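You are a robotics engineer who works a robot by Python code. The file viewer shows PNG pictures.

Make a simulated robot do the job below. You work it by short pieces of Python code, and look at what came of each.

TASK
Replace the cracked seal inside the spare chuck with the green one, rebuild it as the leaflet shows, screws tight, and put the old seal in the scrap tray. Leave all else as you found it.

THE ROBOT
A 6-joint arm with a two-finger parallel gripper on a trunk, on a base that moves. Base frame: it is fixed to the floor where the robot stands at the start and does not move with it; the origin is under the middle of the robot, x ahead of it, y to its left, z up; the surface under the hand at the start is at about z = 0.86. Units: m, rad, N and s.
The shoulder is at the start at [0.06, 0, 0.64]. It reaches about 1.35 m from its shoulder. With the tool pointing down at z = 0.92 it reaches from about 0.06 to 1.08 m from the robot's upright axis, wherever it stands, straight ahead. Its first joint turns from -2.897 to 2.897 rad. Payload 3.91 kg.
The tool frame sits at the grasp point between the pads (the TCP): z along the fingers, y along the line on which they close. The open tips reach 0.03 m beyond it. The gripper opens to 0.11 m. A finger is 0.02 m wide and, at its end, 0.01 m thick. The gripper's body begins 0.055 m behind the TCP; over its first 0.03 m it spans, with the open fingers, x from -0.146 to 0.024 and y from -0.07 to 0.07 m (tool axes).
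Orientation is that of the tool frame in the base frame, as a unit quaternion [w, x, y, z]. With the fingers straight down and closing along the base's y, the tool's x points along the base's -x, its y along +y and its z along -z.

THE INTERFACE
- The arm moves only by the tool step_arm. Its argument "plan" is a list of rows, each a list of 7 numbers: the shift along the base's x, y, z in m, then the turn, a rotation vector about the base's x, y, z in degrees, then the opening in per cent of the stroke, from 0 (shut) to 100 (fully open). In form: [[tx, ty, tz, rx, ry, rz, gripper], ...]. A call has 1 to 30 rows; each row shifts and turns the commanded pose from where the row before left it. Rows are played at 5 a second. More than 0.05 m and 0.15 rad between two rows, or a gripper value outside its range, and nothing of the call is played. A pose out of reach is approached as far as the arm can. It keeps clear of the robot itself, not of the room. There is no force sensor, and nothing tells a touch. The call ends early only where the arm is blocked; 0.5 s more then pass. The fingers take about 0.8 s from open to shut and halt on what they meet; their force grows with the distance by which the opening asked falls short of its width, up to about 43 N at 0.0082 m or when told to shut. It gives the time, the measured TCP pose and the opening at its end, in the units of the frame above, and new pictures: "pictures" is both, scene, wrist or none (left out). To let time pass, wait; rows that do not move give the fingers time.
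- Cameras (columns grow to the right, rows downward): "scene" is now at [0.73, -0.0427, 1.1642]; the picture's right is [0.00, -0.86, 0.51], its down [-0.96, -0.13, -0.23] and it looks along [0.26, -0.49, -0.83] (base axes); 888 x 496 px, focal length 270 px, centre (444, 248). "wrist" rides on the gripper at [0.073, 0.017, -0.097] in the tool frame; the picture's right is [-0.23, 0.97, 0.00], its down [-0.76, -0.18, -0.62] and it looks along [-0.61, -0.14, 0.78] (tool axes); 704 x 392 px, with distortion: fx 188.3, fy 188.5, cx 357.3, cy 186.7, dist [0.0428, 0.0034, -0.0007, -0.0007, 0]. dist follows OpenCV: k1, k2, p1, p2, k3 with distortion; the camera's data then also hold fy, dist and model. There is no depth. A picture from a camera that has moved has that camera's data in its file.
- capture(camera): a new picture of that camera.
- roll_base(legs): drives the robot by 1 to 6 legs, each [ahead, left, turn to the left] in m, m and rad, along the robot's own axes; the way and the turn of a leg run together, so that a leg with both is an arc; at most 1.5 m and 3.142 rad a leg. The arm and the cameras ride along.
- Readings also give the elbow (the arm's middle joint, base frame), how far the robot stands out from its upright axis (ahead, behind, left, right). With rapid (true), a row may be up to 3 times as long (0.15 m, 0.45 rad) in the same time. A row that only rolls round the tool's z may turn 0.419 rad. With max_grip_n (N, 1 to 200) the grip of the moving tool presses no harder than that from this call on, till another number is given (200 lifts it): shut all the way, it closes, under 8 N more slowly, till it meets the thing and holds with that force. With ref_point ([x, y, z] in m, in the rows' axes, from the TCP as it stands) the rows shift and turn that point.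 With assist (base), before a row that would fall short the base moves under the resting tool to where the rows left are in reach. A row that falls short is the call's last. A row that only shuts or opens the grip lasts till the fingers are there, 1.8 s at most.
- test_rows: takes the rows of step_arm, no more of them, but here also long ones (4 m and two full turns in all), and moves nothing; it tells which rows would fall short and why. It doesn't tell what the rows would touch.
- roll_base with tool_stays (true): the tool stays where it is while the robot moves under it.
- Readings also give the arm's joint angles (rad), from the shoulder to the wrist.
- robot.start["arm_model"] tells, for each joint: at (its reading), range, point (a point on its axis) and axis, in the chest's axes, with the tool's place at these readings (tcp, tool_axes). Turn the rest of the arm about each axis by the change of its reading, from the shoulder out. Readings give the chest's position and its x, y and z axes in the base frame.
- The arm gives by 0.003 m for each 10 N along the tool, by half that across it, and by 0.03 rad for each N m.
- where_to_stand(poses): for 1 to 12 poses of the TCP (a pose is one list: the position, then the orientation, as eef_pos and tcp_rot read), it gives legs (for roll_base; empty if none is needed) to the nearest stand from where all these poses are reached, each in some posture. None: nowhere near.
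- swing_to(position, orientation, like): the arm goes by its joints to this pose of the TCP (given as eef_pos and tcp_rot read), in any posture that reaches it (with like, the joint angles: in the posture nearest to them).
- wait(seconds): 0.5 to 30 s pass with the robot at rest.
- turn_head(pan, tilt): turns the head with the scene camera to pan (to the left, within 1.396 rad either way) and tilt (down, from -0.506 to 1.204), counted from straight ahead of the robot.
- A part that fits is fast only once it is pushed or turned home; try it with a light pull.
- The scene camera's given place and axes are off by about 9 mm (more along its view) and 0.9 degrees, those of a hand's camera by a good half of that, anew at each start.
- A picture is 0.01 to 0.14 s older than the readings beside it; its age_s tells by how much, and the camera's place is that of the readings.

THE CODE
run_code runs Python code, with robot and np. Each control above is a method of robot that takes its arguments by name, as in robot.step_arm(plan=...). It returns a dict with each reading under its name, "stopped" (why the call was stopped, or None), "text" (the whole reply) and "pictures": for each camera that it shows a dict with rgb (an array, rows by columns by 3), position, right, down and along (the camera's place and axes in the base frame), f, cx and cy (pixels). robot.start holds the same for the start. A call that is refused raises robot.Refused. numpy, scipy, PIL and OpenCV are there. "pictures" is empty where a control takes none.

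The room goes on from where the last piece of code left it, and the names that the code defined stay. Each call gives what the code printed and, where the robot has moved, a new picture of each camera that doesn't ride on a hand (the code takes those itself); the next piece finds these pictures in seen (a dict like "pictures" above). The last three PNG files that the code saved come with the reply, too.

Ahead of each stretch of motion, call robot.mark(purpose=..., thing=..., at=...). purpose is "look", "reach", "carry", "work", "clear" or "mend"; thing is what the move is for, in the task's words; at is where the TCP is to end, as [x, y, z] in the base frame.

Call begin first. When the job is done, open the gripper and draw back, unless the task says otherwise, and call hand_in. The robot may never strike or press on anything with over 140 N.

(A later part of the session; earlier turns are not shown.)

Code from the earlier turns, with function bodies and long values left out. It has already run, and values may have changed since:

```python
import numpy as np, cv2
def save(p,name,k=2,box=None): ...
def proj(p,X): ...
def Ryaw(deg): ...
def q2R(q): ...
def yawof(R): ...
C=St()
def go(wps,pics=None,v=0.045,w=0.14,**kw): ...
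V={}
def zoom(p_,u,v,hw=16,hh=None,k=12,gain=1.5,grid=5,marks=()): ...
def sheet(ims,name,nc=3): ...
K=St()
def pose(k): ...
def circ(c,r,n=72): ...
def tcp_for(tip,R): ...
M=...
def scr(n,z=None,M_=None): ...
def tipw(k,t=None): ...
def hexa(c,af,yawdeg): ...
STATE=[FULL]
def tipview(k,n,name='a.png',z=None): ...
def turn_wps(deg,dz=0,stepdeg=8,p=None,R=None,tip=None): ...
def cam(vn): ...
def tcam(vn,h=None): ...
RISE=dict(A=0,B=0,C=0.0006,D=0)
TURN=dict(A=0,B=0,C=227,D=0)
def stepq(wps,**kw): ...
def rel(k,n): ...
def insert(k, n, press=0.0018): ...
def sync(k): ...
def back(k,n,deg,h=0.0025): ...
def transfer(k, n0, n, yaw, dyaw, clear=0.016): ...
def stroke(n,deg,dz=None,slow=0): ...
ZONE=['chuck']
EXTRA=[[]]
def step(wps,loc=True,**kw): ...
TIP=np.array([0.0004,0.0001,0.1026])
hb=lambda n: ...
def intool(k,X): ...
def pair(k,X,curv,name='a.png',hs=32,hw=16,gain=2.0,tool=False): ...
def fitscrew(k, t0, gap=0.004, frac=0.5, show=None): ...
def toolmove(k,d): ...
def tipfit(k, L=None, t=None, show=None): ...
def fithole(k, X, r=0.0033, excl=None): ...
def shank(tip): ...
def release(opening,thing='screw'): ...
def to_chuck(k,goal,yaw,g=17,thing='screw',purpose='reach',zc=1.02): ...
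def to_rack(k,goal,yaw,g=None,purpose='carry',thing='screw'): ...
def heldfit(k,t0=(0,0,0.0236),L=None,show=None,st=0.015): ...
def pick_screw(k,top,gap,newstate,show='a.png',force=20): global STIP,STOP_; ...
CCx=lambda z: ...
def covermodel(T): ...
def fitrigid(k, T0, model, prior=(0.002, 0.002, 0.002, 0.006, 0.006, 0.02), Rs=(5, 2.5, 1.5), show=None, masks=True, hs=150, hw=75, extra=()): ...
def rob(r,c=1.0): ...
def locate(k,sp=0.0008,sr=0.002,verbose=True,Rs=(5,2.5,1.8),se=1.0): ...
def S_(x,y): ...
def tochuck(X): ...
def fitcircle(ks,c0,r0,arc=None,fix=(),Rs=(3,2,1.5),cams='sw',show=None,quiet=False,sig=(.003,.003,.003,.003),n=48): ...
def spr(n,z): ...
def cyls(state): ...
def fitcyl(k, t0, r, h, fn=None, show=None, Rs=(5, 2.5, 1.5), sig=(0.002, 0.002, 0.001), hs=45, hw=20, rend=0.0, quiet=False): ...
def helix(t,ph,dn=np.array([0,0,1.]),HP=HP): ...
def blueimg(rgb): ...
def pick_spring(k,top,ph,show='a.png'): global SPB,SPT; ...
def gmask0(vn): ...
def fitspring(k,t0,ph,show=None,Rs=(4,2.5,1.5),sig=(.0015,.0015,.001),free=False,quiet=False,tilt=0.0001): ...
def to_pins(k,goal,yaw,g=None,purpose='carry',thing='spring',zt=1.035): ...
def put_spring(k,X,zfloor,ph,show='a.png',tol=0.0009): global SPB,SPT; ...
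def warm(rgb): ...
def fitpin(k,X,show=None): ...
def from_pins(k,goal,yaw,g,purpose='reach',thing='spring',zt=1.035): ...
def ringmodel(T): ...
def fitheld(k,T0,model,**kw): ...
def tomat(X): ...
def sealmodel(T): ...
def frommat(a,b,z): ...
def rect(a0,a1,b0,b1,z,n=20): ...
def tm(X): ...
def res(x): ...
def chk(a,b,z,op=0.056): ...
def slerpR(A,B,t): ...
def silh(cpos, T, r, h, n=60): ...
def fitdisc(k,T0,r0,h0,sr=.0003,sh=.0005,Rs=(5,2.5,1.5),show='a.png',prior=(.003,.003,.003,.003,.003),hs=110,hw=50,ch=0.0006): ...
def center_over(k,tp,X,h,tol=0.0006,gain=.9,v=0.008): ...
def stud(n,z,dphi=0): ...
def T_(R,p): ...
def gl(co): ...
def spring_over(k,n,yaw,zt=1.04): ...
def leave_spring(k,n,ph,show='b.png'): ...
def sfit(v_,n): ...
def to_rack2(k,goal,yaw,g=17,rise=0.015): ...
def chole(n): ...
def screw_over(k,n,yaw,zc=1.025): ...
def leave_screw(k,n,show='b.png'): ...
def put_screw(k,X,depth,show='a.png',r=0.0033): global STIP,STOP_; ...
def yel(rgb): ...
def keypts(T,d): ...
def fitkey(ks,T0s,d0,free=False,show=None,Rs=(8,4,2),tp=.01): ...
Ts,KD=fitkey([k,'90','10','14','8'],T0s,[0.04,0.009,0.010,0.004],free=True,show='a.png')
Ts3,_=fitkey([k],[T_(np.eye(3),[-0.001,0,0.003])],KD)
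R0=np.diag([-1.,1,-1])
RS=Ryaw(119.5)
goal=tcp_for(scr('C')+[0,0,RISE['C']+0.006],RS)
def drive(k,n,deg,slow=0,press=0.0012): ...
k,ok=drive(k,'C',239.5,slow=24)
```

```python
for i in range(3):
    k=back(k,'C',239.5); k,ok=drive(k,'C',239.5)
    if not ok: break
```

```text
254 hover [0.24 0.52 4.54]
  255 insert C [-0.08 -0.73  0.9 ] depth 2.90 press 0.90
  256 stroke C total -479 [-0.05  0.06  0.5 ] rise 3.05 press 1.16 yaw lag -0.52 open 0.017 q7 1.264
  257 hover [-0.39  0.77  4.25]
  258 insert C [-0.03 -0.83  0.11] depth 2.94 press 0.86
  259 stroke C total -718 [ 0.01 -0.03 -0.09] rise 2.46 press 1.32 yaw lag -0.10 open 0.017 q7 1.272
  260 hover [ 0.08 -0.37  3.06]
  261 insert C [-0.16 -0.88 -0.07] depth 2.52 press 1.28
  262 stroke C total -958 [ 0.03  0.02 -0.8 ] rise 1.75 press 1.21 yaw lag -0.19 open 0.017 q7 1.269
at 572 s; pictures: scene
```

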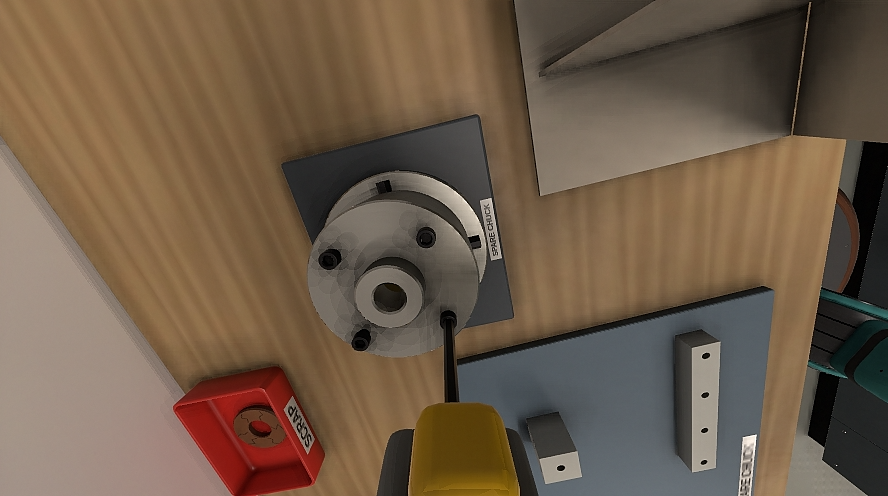

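```python
def lagof(): return (yawof(C.R)-yawof(q2R(C.last['tcp_rot']))+180)%360-180
k=back(k,'C',239.5); k,ok=drive(k,'C',239.5)
if ok and RISE['C']>0.00095:
    k=back(k,'C',239.5); k,ok=drive(k,'C',239.5)
tipview(k,'C','a.png',z=M['zs']+RISE['C'])
```

```text
263 hover [-0.14  0.26  2.73]
  264 insert C [-0.12 -0.85 -1.13] depth 2.87 press 0.92
  265 stroke C total -1198 [ 0.02 -0.03 -1.47] rise 1.08 press 1.25 yaw lag -0.15 open 0.017 q7 1.271
  266 hover [ 0.75 -1.14  3.6 ]
  trim [-0.52  0.55  2.47]
  268 insert C [-0.16 -0.83 -1.76] depth 2.84 press 0.84
  269 stroke C total -1437 [ 0.04 -0.05 -2.2 ] rise 0.35 press 1.07 yaw lag -0.46 open 0.017 q7 1.265
tip-screw [ 0.04 -0.05 -2.2 ] yaw -119.54
at 587 s; pictures: scene, a.png
```

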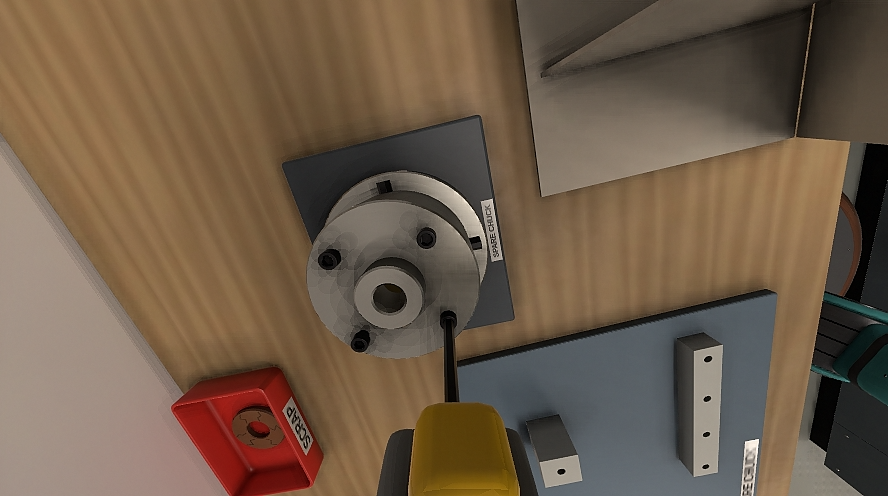

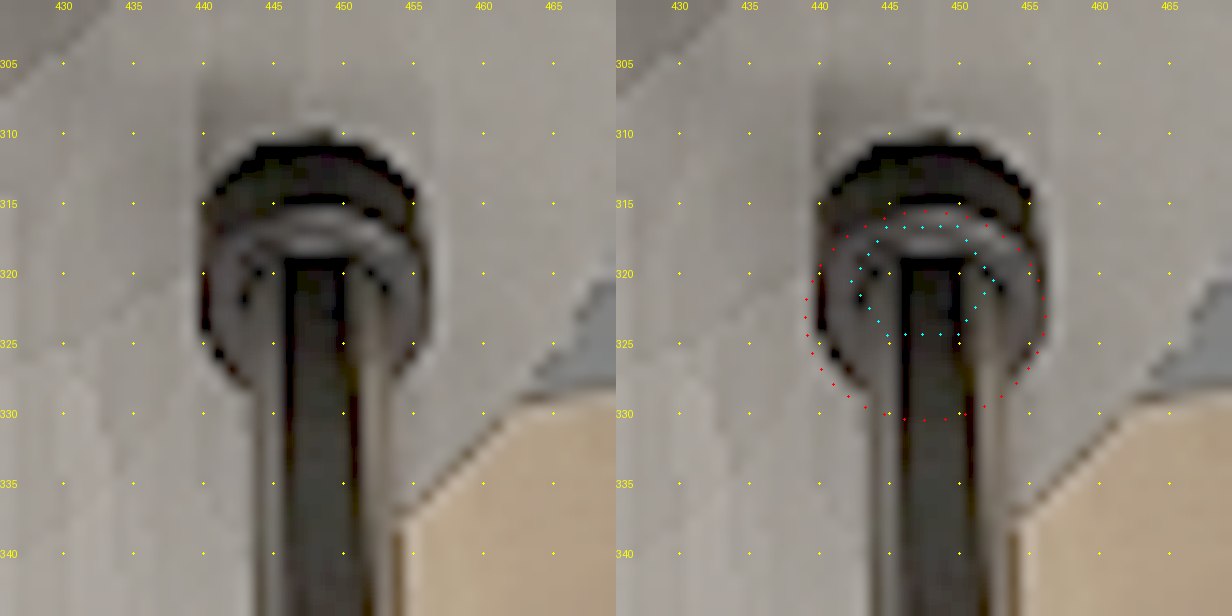

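```python
def handle_u(k):
    # column of the handle's near end relative to the fingers (head camera)
    y=yel(V['s'+k]['rgb'])[...,0].astype(float); rows=y[440:480,380:540]; m=np.clip((rows-110)/40,0,1)
    return 380+(m*np.arange(160)).sum()/m.sum()-proj(tcam('s'+k),np.array([-0.04,0,0.002]))[0]
def feel(k,n,maxdeg,inc=8,lim=1.6):
    o0=C.last['opening']; u0=handle_u(k); q0=C.last['joint angles'][6]; done=0
    while done<maxdeg:
        k=stepq(turn_wps(-inc,-inc/360*.001,8)+[(None,None,None)]); done+=inc; TURN[n]-=inc
        lg=done-np.degrees(C.last['joint angles'][6]-q0); do=(C.last['opening']-o0)*1000; du=handle_u(k)-u0
        print('  ',k,'turn %.0f'%TURN[n],'q7 lag %.2f'%lg,'yaw lag %.2f'%(-((yawof(C.R)-yawof(pose(k)[:3,:3])+180)%360-180)),'dopen %.1f'%do,'handle du %.2f'%du,np.round(rel(k,n)*1000,2),C.last['stopped'])
        if lg>lim+1 or do>0.5 or abs(du)>6 or C.last['stopped']: return k,True
    return k,False
k=back(k,'C',180); k,ok=insert(k,'C',0.0012)
if ok: k,hit_=feel(k,'C',176)
```

```text
270 hover [-0.64  0.5   1.85]
  271 insert C [ 0.72 -0.06  1.09] depth -0.75 press 4.55
at 591 s; pictures: scene
```

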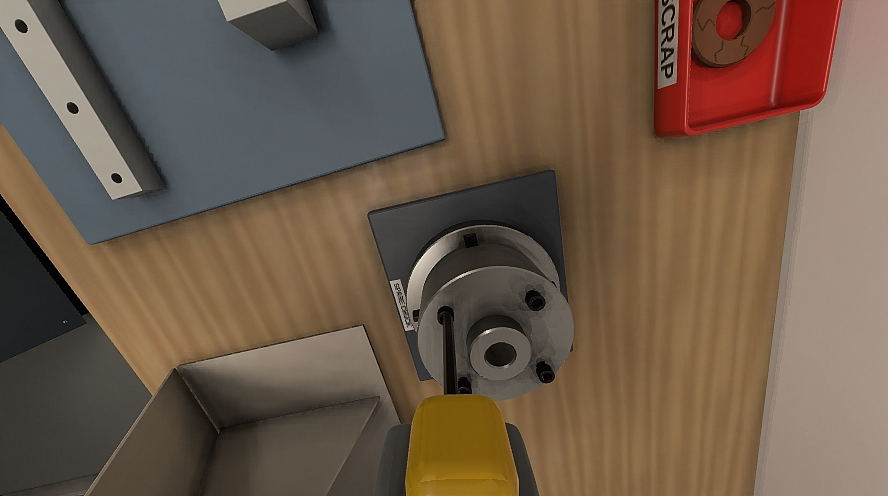

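```python
tipview(k,'C','a.png',z=M['zs']+0.0007)
c=cam('w'+k); zoom(V['w'+k],*proj(c,scr('C')),14,14,24,2,5,[proj(c,circ(scr('C',M['zs']+.0007),.0048,24)),proj(c,hexa(tipw(k),.005,yawof(pose(k)[:3,:3])))]).save('b.png')
print(np.round((C.p+C.R@TIP-scr('C'))*1000,2)); fitkey([k,'248','269'],[Ts3[0]]*3,KD)
```

```text
tip-screw [ 0.72 -0.06  1.09] yaw 60.37
[ 0.52 -0.54 -3.46]
  key 271 [-1.29  0.35  2.94] rot [-10.9   3.5   7.9] world [ 0.8668 -0.1619  1.0477]
  key 248 [-1.07 -0.29  2.87] rot [ 4.3 11.5 -9.9] world [0.8662 0.0414 1.0202]
  key 269 [-1.71  0.01  2.79] rot [-21.4  -4.2  -5.1] world [ 0.8644 -0.165   1.0445]
  dims [40.76  8.84  8.56  5.4 ] med 0.56
at 591 s; pictures: a.png, b.png
```

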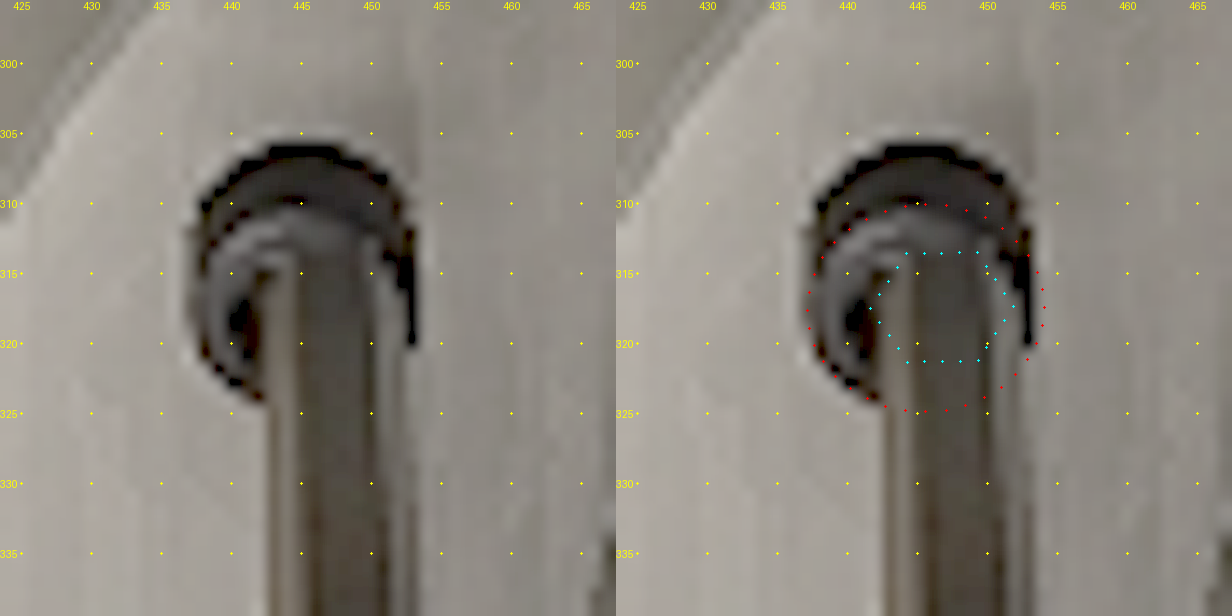

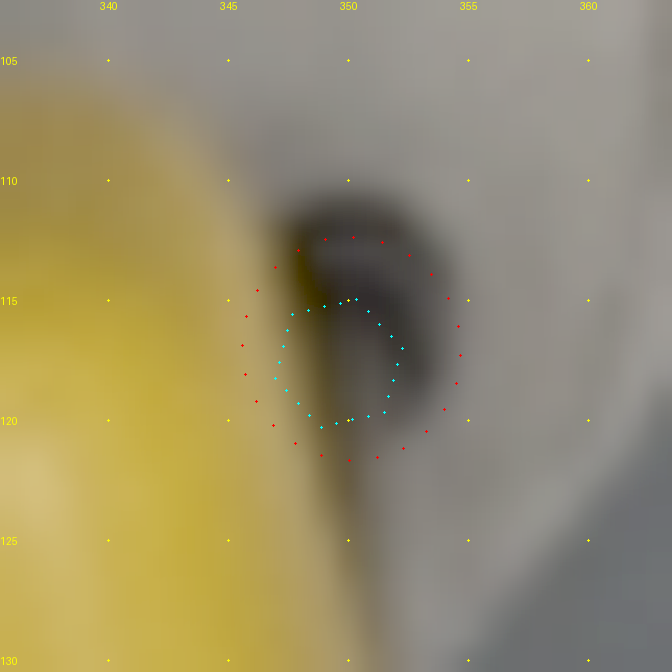

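```python
robot.mark(purpose='mend',thing='screw',at=(scr('C')+[0,0,0.1]).tolist())
OFF={n:np.zeros(3) for n in 'ABCD'}; OFF['C']=np.array([-0.0003,-0.0004,0])
tgt=scr('C')+OFF['C']+[-0.0002,0.0,0.0024]
k=stepq([(C.p+[0,0,0.0052],None,None),(tcp_for(tgt,C.R)+[0,0.0,0],None,None),(None,None,None),(None,None,None)])
tipview(k,'C','a.png',z=M['zs']+0.0007)
```

```text
tip-screw [-0.    0.53  1.15] yaw 60.35
at 592 s; pictures: scene, a.png
```

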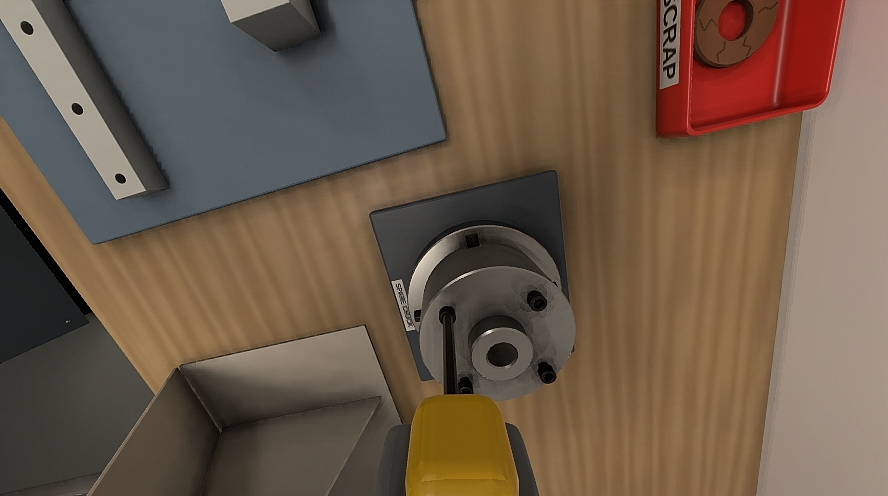

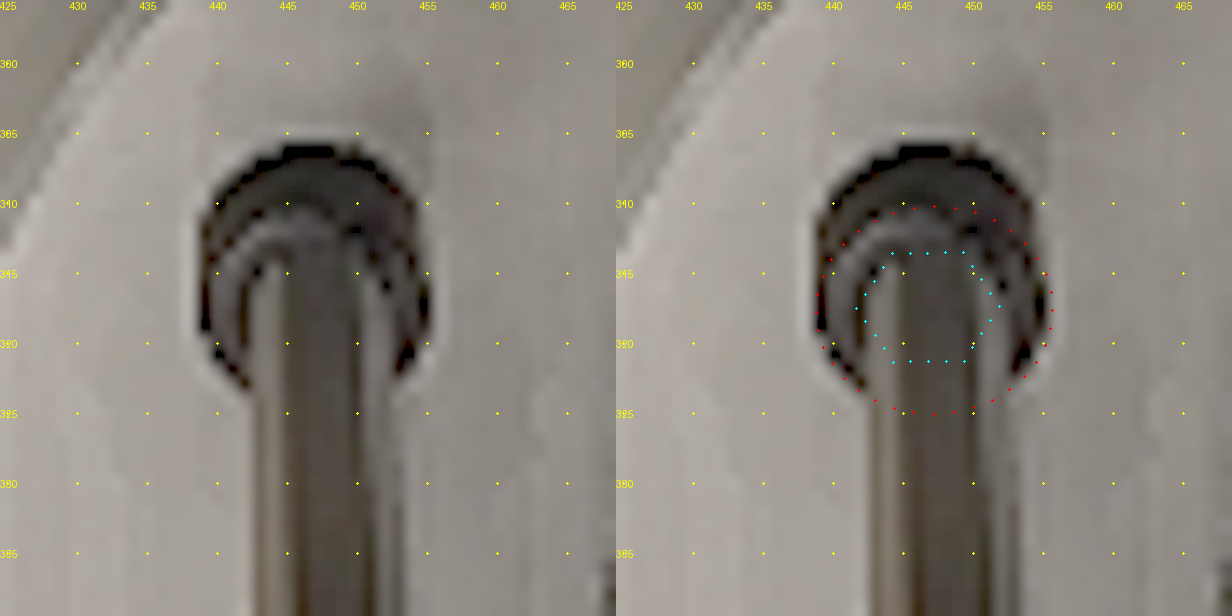

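```python
robot.mark(purpose='work',thing='screw',at=(scr('C')+[0,0,0.1]).tolist())
k=stepq([(C.p+[0,0,-0.0056],None,None,0.002),(None,None,None),(None,None,None)]); e=rel(k,'C'); print(np.round(e*1000,2),(pose(k)[2,3]-C.p[2])*1000)
if e[2]<-0.0012: k,hit_=feel(k,'C',176)
```

```text
[0.01 0.6  1.09] 4.2868241396192275
at 593 s; pictures: scene
```

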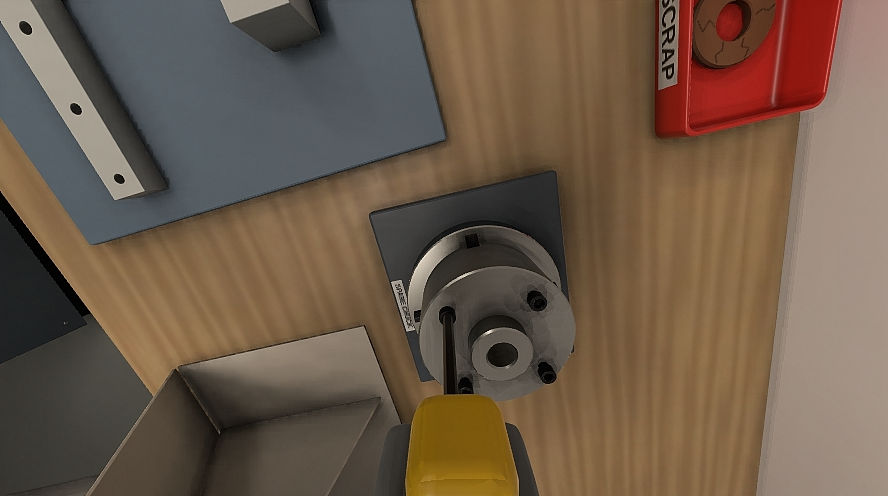

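```python
robot.mark(purpose='mend',thing='screw',at=(scr('C')+[0,0,0.1]).tolist())
want=np.array([-0.0005,-0.0008]); e=rel(k,'C'); p1=C.p+[0,0,0.0072]
k=stepq([(p1,None,None),(p1+[*((want-e[:2])*.8),0],None,None),(None,None,None),(None,None,None)])
tipview(k,'C','a.png',z=M['zs']+0.0009); print(np.round((C.p+C.R@TIP-scr('C'))*1000,2))
```

```text
tip-screw [-0.74 -0.97  2.45] yaw 60.38
[-0.91 -1.52  4.  ]
at 594 s; pictures: scene, a.png
```

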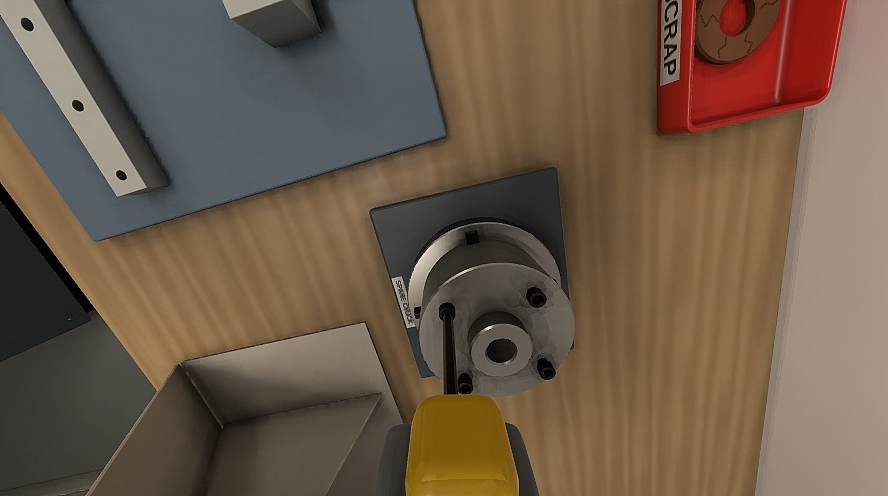

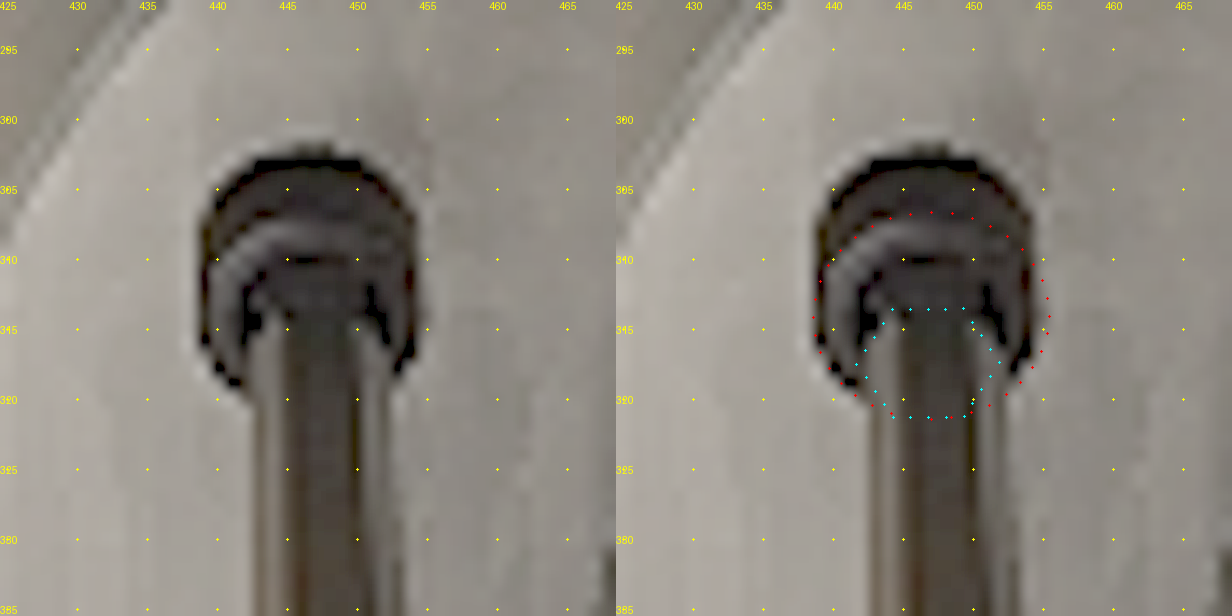

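```python
robot.mark(purpose='work',thing='screw',at=(scr('C')+[0,0,0.1]).tolist())
k=stepq([(C.p+[0.0003,0.0006,-0.0073],None,None,0.002),(None,None,None),(None,None,None)]); e=rel(k,'C'); print(np.round(e*1000,2),(pose(k)[2,3]-C.p[2])*1000)
if e[2]<-0.0012: k,hit_=feel(k,'C',176)
```

```text
[-0.8  -0.53 -2.39] 0.9061154373501967
   276 turn -1445 q7 lag -0.14 yaw lag 0.22 dopen 0.0 handle du -0.14 [-0.81 -0.41 -2.39] None
   277 turn -1453 q7 lag 0.07 yaw lag 0.49 dopen 0.0 handle du -0.17 [-0.88 -0.3  -2.42] None
   278 turn -1461 q7 lag 0.11 yaw lag 0.58 dopen 0.0 handle du -0.07 [-0.88 -0.2  -2.42] None
   279 turn -1469 q7 lag 0.49 yaw lag 0.70 dopen 0.0 handle du -0.06 [-0.8  -0.15 -2.48] None
   280 turn -1477 q7 lag 0.70 yaw lag 0.84 dopen 0.0 handle du -0.06 [-0.75 -0.11 -2.56] None
   281 turn -1485 q7 lag 0.90 yaw lag 1.06 dopen 0.0 handle du -0.14 [-0.73  0.01 -2.57] None
   282 turn -1493 q7 lag 0.88 yaw lag 1.01 dopen 0.0 handle du -0.02 [-0.72  0.03 -2.62] None
   283 turn -1501 q7 lag 1.09 yaw lag 1.23 dopen 0.0 handle du -0.42 [-0.64 -0.06 -2.48] None
   284 turn -1509 q7 lag 1.41 yaw lag 1.57 dopen 0.0 handle du -0.82 [-0.45  0.07 -2.37] None
   285 turn -1517 q7 lag 1.28 yaw lag 1.52 dopen 0.0 handle du -1.37 [-0.27  0.07 -2.25] None
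   286 turn -1525 q7 lag 1.48 yaw lag 1.76 dopen -0.1 handle du -2.04 [-0.09  0.08 -2.04] None
   287 turn -1533 q7 lag 1.81 yaw lag 2.09 dopen -0.1 handle du -2.72 [-0.1   0.2  -2.19] None
   288 turn -1541 q7 lag 1.67 yaw lag 2.02 dopen -0.1 handle du -3.50 [-0.07  0.15 -2.14] None
   289 turn -1549 q7 lag 1.88 yaw lag 2.23 dopen 0.0 handle du -4.33 [ 0.03  0.14 -2.07] None
   290 turn -1557 q7 lag 2.26 yaw lag 2.50 dopen 0.4 handle du -5.12 [ 0.12  0.34 -2.11] None
   291 turn -1565 q7 lag 2.18 yaw lag 2.42 dopen 0.4 handle du -6.18 [ 0.09  0.29 -2.05] None
at 605 s; pictures: scene
```

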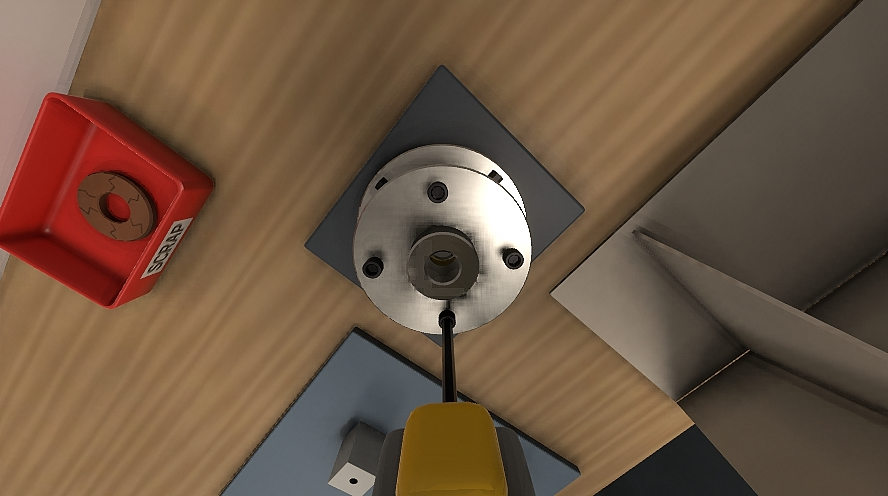

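```python
for v_ in ['13','14','15','16','17','18','19','37','38','54','55','70','71','248','252','253','256','269','275','283','291']:
    q=V['s'+v_]; print(v_,'cmd yaw %.2f'%yawof(q['cR']),'read %.2f'%yawof(q['R']),'pose %.2f'%yawof(pose(v_)[:3,:3]),'open',q['open'],'du %.2f'%handle_u(v_),'z %.4f'%pose(v_)[2,3],'read z %.4f'%q['tcp'][2],np.round(np.array(K.head[v_])*1000,2))
sheet([zoom(V['s'+v_],448,318,18,18,12,2.2,0) for v_ in ['14','15','275','283','287','291']],'a.png')
```

```text
13 cmd yaw -107.20 read -106.99 pose -107.01 open 0.0171 du -0.19 z 1.0517 read z 1.0514 [-1.02 -0.06]
14 cmd yaw -107.20 read -106.99 pose -107.02 open 0.0171 du -0.26 z 1.0472 read z 1.0465 [-1.02 -0.06]
15 cmd yaw -75.20 read -75.21 pose -75.20 open 0.0171 du -0.66 z 1.0474 read z 1.0465 [-0.84 -0.59]
16 cmd yaw 119.80 read 119.74 pose 119.74 open 0.0171 du -0.34 z 1.0475 read z 1.0471 [0.65 0.79]
17 cmd yaw -120.20 read -120.00 pose -120.00 open 0.0171 du -0.32 z 1.0548 read z 1.0552 [-1.01  0.17]
18 cmd yaw -120.20 read -119.90 pose -119.93 open 0.0171 du -0.32 z 1.0477 read z 1.0477 [-1.01  0.17]
19 cmd yaw 119.80 read 119.84 pose 119.94 open 0.0171 du -0.37 z 1.0482 read z 1.0482 [0.65 0.79]
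37 cmd yaw -167.30 read -167.26 pose -167.26 open 0.0171 du 2.25 z 1.0469 read z 1.0474 [-0.56  0.86]
38 cmd yaw 118.70 read 118.50 pose 118.53 open 0.0171 du -0.42 z 1.0478 read z 1.0474 [0.67 0.77]
54 cmd yaw -167.30 read -167.26 pose -167.36 open 0.0171 du 4.51 z 1.0471 read z 1.0470 [-0.56  0.86]
55 cmd yaw 121.70 read 121.43 pose 121.52 open 0.0171 du -0.40 z 1.0474 read z 1.0480 [0.63 0.81]
70 cmd yaw -107.30 read -107.73 pose -107.70 open 0.0171 du -0.46 z 1.0467 read z 1.0475 [-1.02 -0.05]
71 cmd yaw 116.70 read 116.15 pose 116.20 open 0.0171 du -0.42 z 1.0475 read z 1.0476 [0.7  0.75]
248 cmd yaw 75.30 read 75.05 pose 74.98 open 0.017 du -0.54 z 1.0231 read z 1.0230 [1.02 0.1 ]
252 cmd yaw 119.50 read 120.00 pose 120.03 open 0.017 du -0.94 z 1.0510 read z 1.0510 [0.65 0.79]
253 cmd yaw -120.00 read -119.18 pose -119.20 open 0.017 du -0.63 z 1.0508 read z 1.0512 [-1.01  0.15]
256 cmd yaw -120.00 read -119.59 pose -119.48 open 0.017 du -0.31 z 1.0500 read z 1.0496 [-1.01  0.16]
269 cmd yaw -120.00 read -119.59 pose -119.54 open 0.017 du -0.54 z 1.0473 read z 1.0463 [-1.01  0.16]
275 cmd yaw 60.00 read 60.51 pose 60.36 open 0.017 du -0.60 z 1.0471 read z 1.0485 [ 1.01 -0.16]
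283 cmd yaw -4.00 read -2.75 pose -2.77 open 0.017 du -1.02 z 1.0470 read z 1.0470 [ 0.31 -0.98]
291 cmd yaw -68.00 read -65.51 pose -65.58 open 0.0174 du -6.77 z 1.0475 read z 1.0478 [-0.72 -0.73]
at 605 s; pictures: a.png
```

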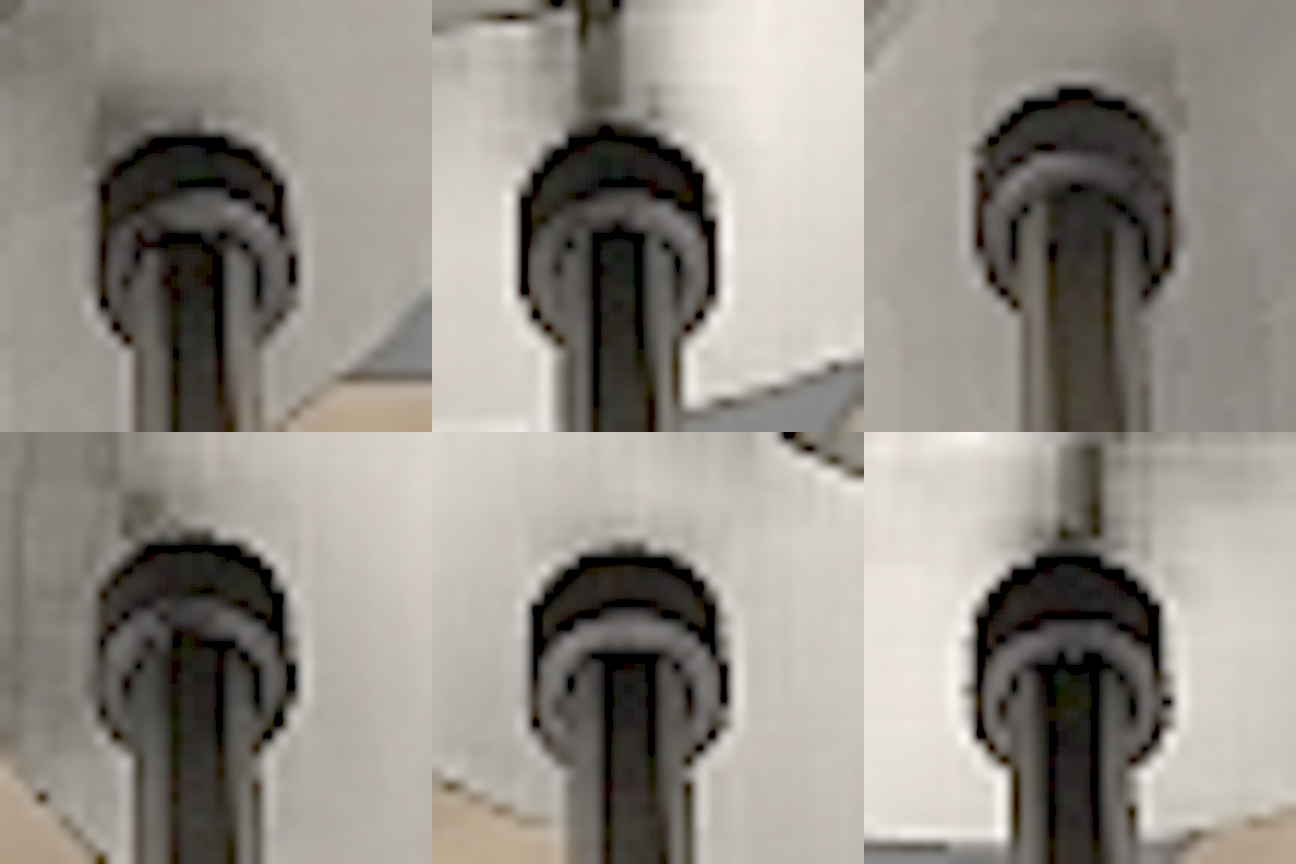

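```python
def coverz(ks):
    old={v_:(K.pose[v_].copy(),V['s'+v_].get('state'),V['w'+v_].get('state')) for v_ in ks}
    x1=fitcircle(ks,[0.8826,-0.1954,M['zb']],M['rb'],fix=(3,),quiet=True); x2=fitcircle(ks,[0.8826,-0.1954,M['zc']],M['rc'],fix=(3,),quiet=True); x3=fitcircle(ks,[0.8826,-0.1954,M['zf']],M['rf'],fix=(3,),quiet=True)
    print(ks,'boss',np.round(x1[:3]*1000,2),'rim',np.round(x2[:3]*1000,2),'flange',np.round(x3[:3]*1000,2))
coverz(['13','14','17','16']); coverz(['85','86','88','89']); coverz(['250','252','253','256']); coverz(['275','280','285','291'])
```

```text
['13', '14', '17', '16'] boss [ 882.51 -195.52  954.26] rim [ 882.66 -195.12  940.73] flange [ 882.87 -195.5   890.34]
['85', '86', '88', '89'] boss [ 882.24 -195.29  954.35] rim [ 882.55 -195.62  941.04] flange [ 882.89 -195.34  890.26]
['250', '252', '253', '256'] boss [ 882.62 -195.51  954.34] rim [ 882.76 -195.2   940.71] flange [ 882.76 -195.44  890.75]
['275', '280', '285', '291'] boss [ 882.72 -195.19  954.97] rim [ 882.65 -195.34  941.07] flange [ 882.76 -195.51  890.4 ]
at 605 s; pictures: none, as the robot has not moved
```

```python
TIP=np.array([-0.0001,0.0001,0.1026]); OFFG=np.array([-0.00027,-0.00026,0])
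def rel(k,n): return tipw(k)-scr(n)-OFFG
def insert(k,n,press=0.0012):
    e=rel(k,n)
    if np.hypot(*e[:2])>0.0011:
        k=stepq([(C.p-e*[.85,.85,1]+[0,0,RISE[n]+0.0024],None,None),(None,None,None)]); e=rel(k,n); print('  trim',np.round(e*1000,2)); sync(k)
    zt=RISE[n]-0.0027-press; lat=-np.array([e[0],e[1],0])*0.7
    k=stepq([(C.p+lat+[0,0,min(0,RISE[n]+0.002-e[2])],None,None),(C.p+lat+[0,0,zt-e[2]],None,None,0.003),(None,None,None)])
    e=rel(k,n); depth=RISE[n]-e[2]; print(' ',k,'insert',n,np.round(e*1000,2),'depth %.2f'%(depth*1000),'press %.2f'%((pose(k)[2,3]-C.p[2])*1000))
    return k,depth>0.0016
def back(k,n,deg,h=0.0037):
    p1=C.p+[0,0,RISE[n]+h-rel(k,n)[2]+0.0006]
    k=stepq([(p1,None,None,0.01),(None,None,None)]+turn_wps(deg,0,22,p=p1)+[(None,None,None)],w=0.42,rapid=True); sync(k); print(' ',k,'hover',np.round(rel(k,n)*1000,2)); return k
def unload():
    go(turn_wps(3,0,8))
robot.mark(purpose='clear',thing='screw',at=(C.p+[0,0,0.018]).tolist()); unload(); RISE['C']=0
k=transfer(k,'C','B',None,118-yawof(C.R),clear=0.017)
tipview(k,'B','a.png',z=0.951)
robot.mark(purpose='work',thing='screw',at=(scr('B')+[0,0,0.1]).tolist())
k,ok=drive(k,'B',298,slow=16)
```

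```text
t 605.3 pos [0.866, -0.164, 1.0478] err [0.7 0.8 1.9] yaw -64.42 zax [ 0.0015  0.0061 -1.    ] open 0.0174 q [0.41, 0.298, 0.0, 1.241, 0.005, 1.6, 0.302] stopped None
  292 over B [-0.73 -0.34  7.95] yaw 118.1 [0.893, 0.305, 0.305, 0.433] [0.429, 0.44, 0.0, 1.012, -0.003, 1.684, -2.901]
tip-screw [-1.   -0.6   7.95] yaw 118.10
  293 insert B [-0.34  0.42  1.77] depth 2.33 press 1.57
  294 stroke B total -298 [-0.26  0.35  0.84] rise 3.39 press 1.47 yaw lag -0.68 open 0.0171 q7 2.29
at 613 s; pictures: scene, a.png
```

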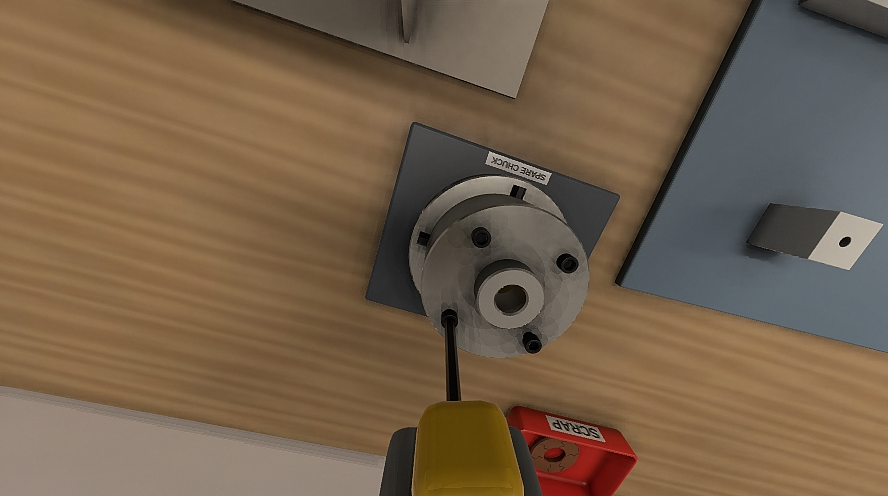

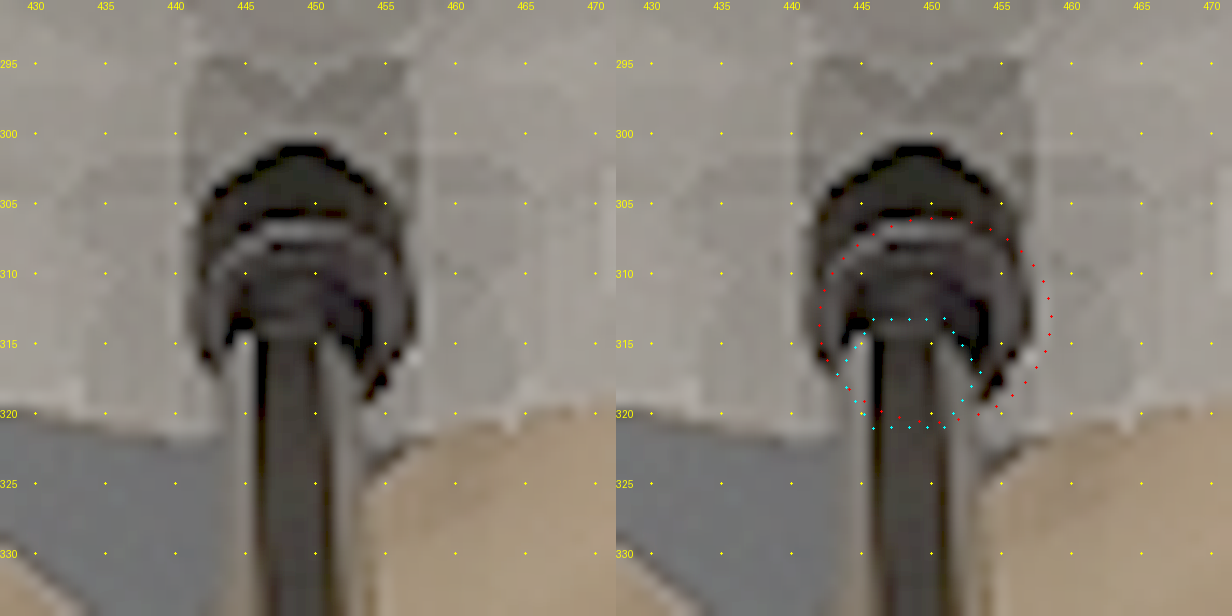

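```python
for i in range(4):
    k=back(k,'B',298.5 if i==0 else 299); k,ok=drive(k,'B',299)
    if not ok: break
print(handle_u(k))
```

```text
295 hover [-0.58 -0.13  4.84]
  296 insert B [-0.51  0.19  1.04] depth 2.35 press 1.56
  297 stroke B total -597 [-0.29  0.16  0.01] rise 2.56 press 1.36 yaw lag -0.65 open 0.0171 q7 2.299
  298 hover [0.41 0.15 4.98]
  299 insert B [-0.65  0.09  0.15] depth 2.41 press 1.49
  300 stroke B total -896 [-0.27  0.03 -0.96] rise 1.59 press 1.20 yaw lag -0.62 open 0.0171 q7 2.299
  301 hover [-0.91 -0.38  3.71]
  302 insert B [-0.6   0.   -0.68] depth 2.27 press 1.63
  303 stroke B total -1195 [-0.17  0.08 -1.61] rise 0.94 press 1.53 yaw lag -0.58 open 0.0171 q7 2.3
  304 hover [-0.41  0.04  3.1 ]
  305 insert B [-0.59 -0.04 -1.54] depth 2.48 press 1.42
  306 stroke B total -1494 [-0.16 -0.07 -2.35] rise 0.20 press 1.45 yaw lag -1.67 open 0.0171 q7 2.279
0.5480612115759413
at 646 s; pictures: scene
```

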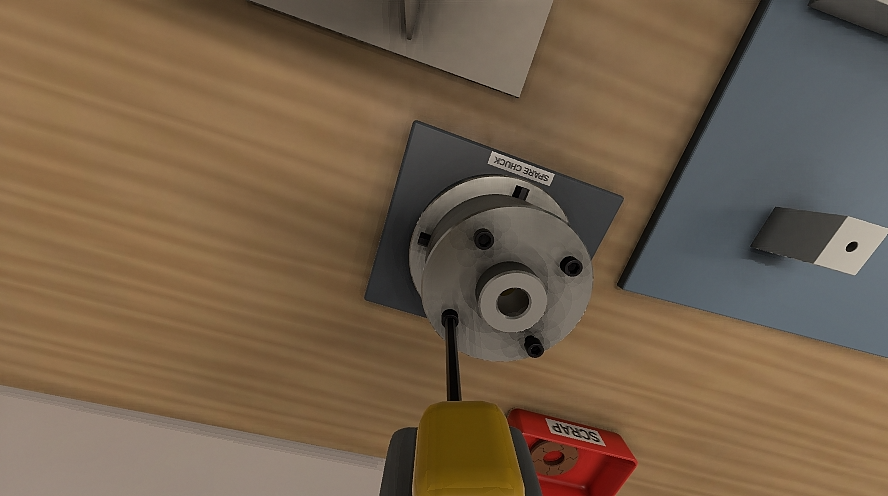

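```python
def feel(k,n,maxdeg,incs=(32,16,16,8,8,8,8,8,8,8,8,8,8,8,8,8,8)):
    o0=C.last['opening']; u0=handle_u(k); q0=C.last['joint angles'][6]; done=0
    for inc in incs:
        if done+inc>maxdeg: break
        k=stepq(turn_wps(-inc,-inc/360*.001,8)+[(None,None,None)]); done+=inc; TURN[n]-=inc
        lg=done-np.degrees(C.last['joint angles'][6]-q0); do=(C.last['opening']-o0)*1000; du=handle_u(k)-u0
        print('  ',k,'turn %.0f'%TURN[n],'q7 lag %.2f'%lg,'yaw lag %.2f'%(-((yawof(C.R)-yawof(pose(k)[:3,:3])+180)%360-180)),'dopen %.1f'%do,'handle du %.2f'%du,np.round(rel(k,n)*1000,2),C.last['stopped'])
        if lg>2.8 or do>0.5 or du<-5 or C.last['stopped']: return k,True
    return k,False
k=back(k,'B',181); k,ok=insert(k,'B')
if ok: k,hit_=feel(k,'B',130)
```

```text
307 hover [0.33 0.74 2.07]
  308 insert B [0.81 0.65 1.32] depth -1.12 press 5.01
at 650 s; pictures: scene
```

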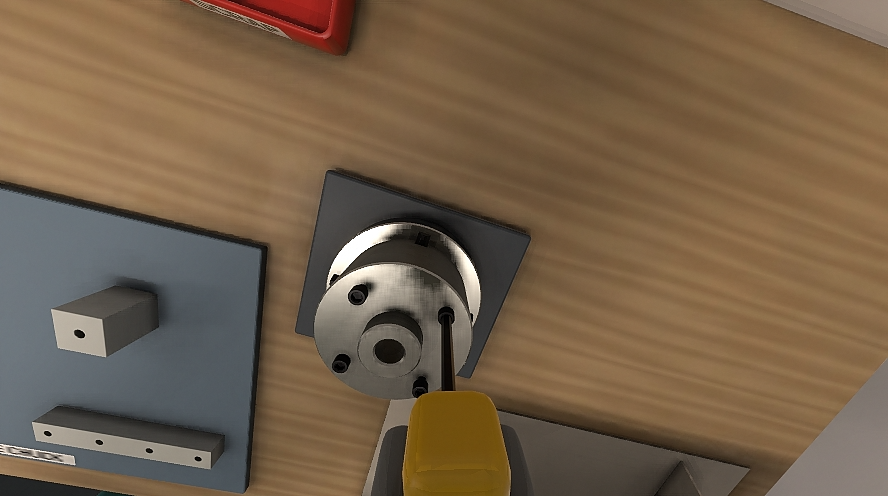

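```python
OFFS={'A':np.zeros(3),'B':np.array([-0.0004,0.00008,0]),'C':np.zeros(3),'D':np.zeros(3)}
def rel(k,n): return tipw(k)-scr(n)-OFFG-OFFS[n]
def reinsert(k,n):
    robot.mark(purpose='mend',thing='screw',at=(scr(n)+[0,0,0.1]).tolist())
    e=rel(k,n); p1=C.p+[0,0,pose(k)[2,3]-C.p[2]+0.003]
    k=stepq([(p1,None,None),(p1+[*(-e[:2]*.8),0],None,None),(None,None,None),(None,None,None)]); e=rel(k,n); print('  lifted',np.round(e*1000,2),'cmd',np.round((C.p+C.R@TIP-scr(n)-OFFG-OFFS[n])*1000,2))
    robot.mark(purpose='work',thing='screw',at=(scr(n)+[0,0,0.1]).tolist())
    zc=(C.p+C.R@TIP-scr(n))[2]; lat=-e*[.6,.6,0]
    k=stepq([(C.p+lat+[0,0,-0.001],None,None),(C.p+lat+[0,0,RISE[n]-0.0036-zc],None,None,0.002),(None,None,None)])
    e=rel(k,n); depth=RISE[n]-e[2]; print(' ',k,'insert',n,np.round(e*1000,2),'depth %.2f'%(depth*1000),'press %.2f'%((pose(k)[2,3]-C.p[2])*1000))
    return k,depth>0.0016
k,ok=reinsert(k,'B')
if ok: k,hit_=feel(k,'B',130)
```

```text
lifted [-1.68 -0.94  5.17] cmd [-0.54 -0.78  4.32]
  310 insert B [1.35 0.52 1.3 ] depth -1.10 press 4.70
at 652 s; pictures: scene
```

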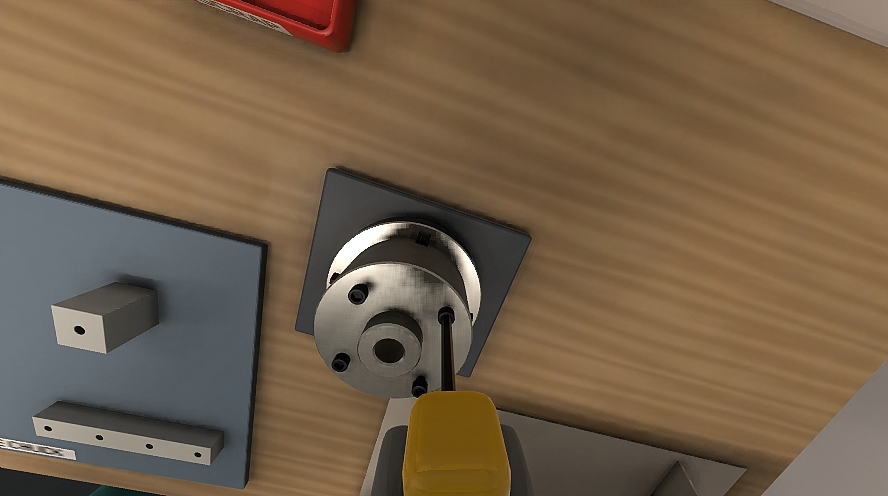

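```python
def zcmd(n): return (C.p+C.R@TIP-scr(n))[2]
def sink_in(k,n,press=0.0012):
    # k: view taken at the end of a downward move, tip a little above the head
    for it in range(2):
        e=rel(k,n); print('  over',np.round(e*1000,2))
        if np.hypot(*e[:2])<0.0009 or e[2]<RISE[n]+0.0021: break
        k=stepq([(C.p-e*[.9,.9,1]+[0,0,RISE[n]+0.0018],None,None),(None,None,None),(None,None,None)])
    e=rel(k,n); lat=-e*[.8,.8,0]; zt=RISE[n]-0.0027-press
    k=stepq([(C.p+lat+[0,0,min(0,RISE[n]+0.0016-e[2])],None,None),(C.p+lat+[0,0,zt-e[2]+0.0005],None,None,0.003),(None,None,None)])
    e=rel(k,n); depth=RISE[n]-e[2]; print(' ',k,'insert',n,np.round(e*1000,2),'depth %.2f'%(depth*1000),'press %.2f'%((pose(k)[2,3]-C.p[2])*1000))
    return k,depth>0.0016
def reinsert(k,n):
    robot.mark(purpose='mend',thing='screw',at=(scr(n)+[0,0,0.1]).tolist())
    e=rel(k,n); p1=C.p+[0,0,RISE[n]+0.0075-zcmd(n)]; p2=p1+[*(-e[:2]),0]
    k=stepq([(p1,None,None),(p2,None,None),(None,None,None),(p2-[0,0,0.0048],None,None,0.0025),(None,None,None),(None,None,None)])
    robot.mark(purpose='work',thing='screw',at=(scr(n)+[0,0,0.1]).tolist())
    return sink_in(k,n)
k,ok=reinsert(k,'B')
if ok: k,hit_=feel(k,'B',130)
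```

```text
over [-0.43 -0.01  2.79]
  312 insert B [-0.82 -0.68  2.68] depth -2.48 press 5.77
at 655 s; pictures: scene
```

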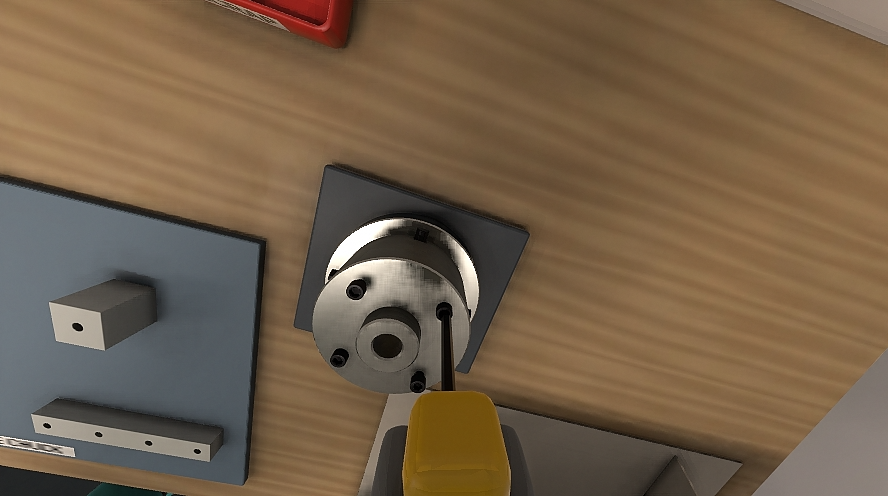

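```python
print(C.last['text']); print('cmd',np.round(C.p,4))
for v_ in ['307','308','309','310','311','312']: print(v_,'pose',np.round(pose(v_)[:3,3],4),'read',np.round(V['s'+v_]['tcp'],4),'cmd',np.round(V['s'+v_]['cp'],4),V['s'+v_].get('age_s'))
r1=robot.capture(camera='scene'); r2=robot.capture(camera='wrist'); print(r1['text'][:300])
p1_=r1['pictures']['scene']; p2_=r2['pictures']['wrist']
sheet([zoom(V['s310'],447,315,22,22,12,2.2,5),zoom(V['s311'],447,315,22,22,12,2.2,5),zoom(V['s312'],447,315,22,22,12,2.2,5),zoom(p1_,447,315,22,22,12,2.2,5)],'a.png',nc=4); save(p2_,'b.png',2)
```

```text
clock: 654.9
eef_pos: [0.9004, -0.2281, 1.0515]
tcp_rot: [-0.002, -0.01, 1.0, 0.0]
opening: 0.0171
joint angles: [0.431, 0.442, 0.0, 1.021, -0.002, 1.677, -0.864]
elbow: [0.5402, 0.1789, 1.1568]
joints allow a turn about the tool's z of: [3.84, -2.094]
robot x, y, heading: [0.2857, 0.4241, -0.413]
stands out: [0.943, 0.305, 0.305, 0.411]
chest position: [0.3451, 0.3966, 0.6392]
chest axes: [[0.916, -0.4012, -0.0038], [0.4012, 0.916, 0.0014], [0.0029, -0.0028, 1.0]]
head pan, tilt: [0.0, 0.3]
cmd [ 0.898  -0.2284  1.0464]
307 pose [ 0.8992 -0.2275  1.0516] read [ 0.9012 -0.2285  1.0522] cmd [ 0.8992 -0.2271  1.0526] 0.033
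308 pose [ 0.8987 -0.2272  1.0508] read [ 0.8999 -0.2279  1.0506] cmd [ 0.899  -0.228   1.0458] 0.03
309 pose [ 0.8973 -0.2291  1.0547] read [ 0.8988 -0.2287  1.0552] cmd [ 0.898  -0.2285  1.0538] 0.044
310 pose [ 0.8997 -0.2276  1.0508] read [ 0.9018 -0.2275  1.0511] cmd [ 0.899  -0.2279  1.0461] 0.024
311 pose [ 0.8986 -0.2282  1.0523] read [ 0.9008 -0.228   1.0515] cmd [ 0.8977 -0.2284  1.0524] 0.035
312 pose [ 0.8982 -0.2284  1.0522] read [ 0.9004 -0.2281  1.0515] cmd [ 0.898  -0.2284  1.0464] 0.016
taken
at 655 s; pictures: b.png
```

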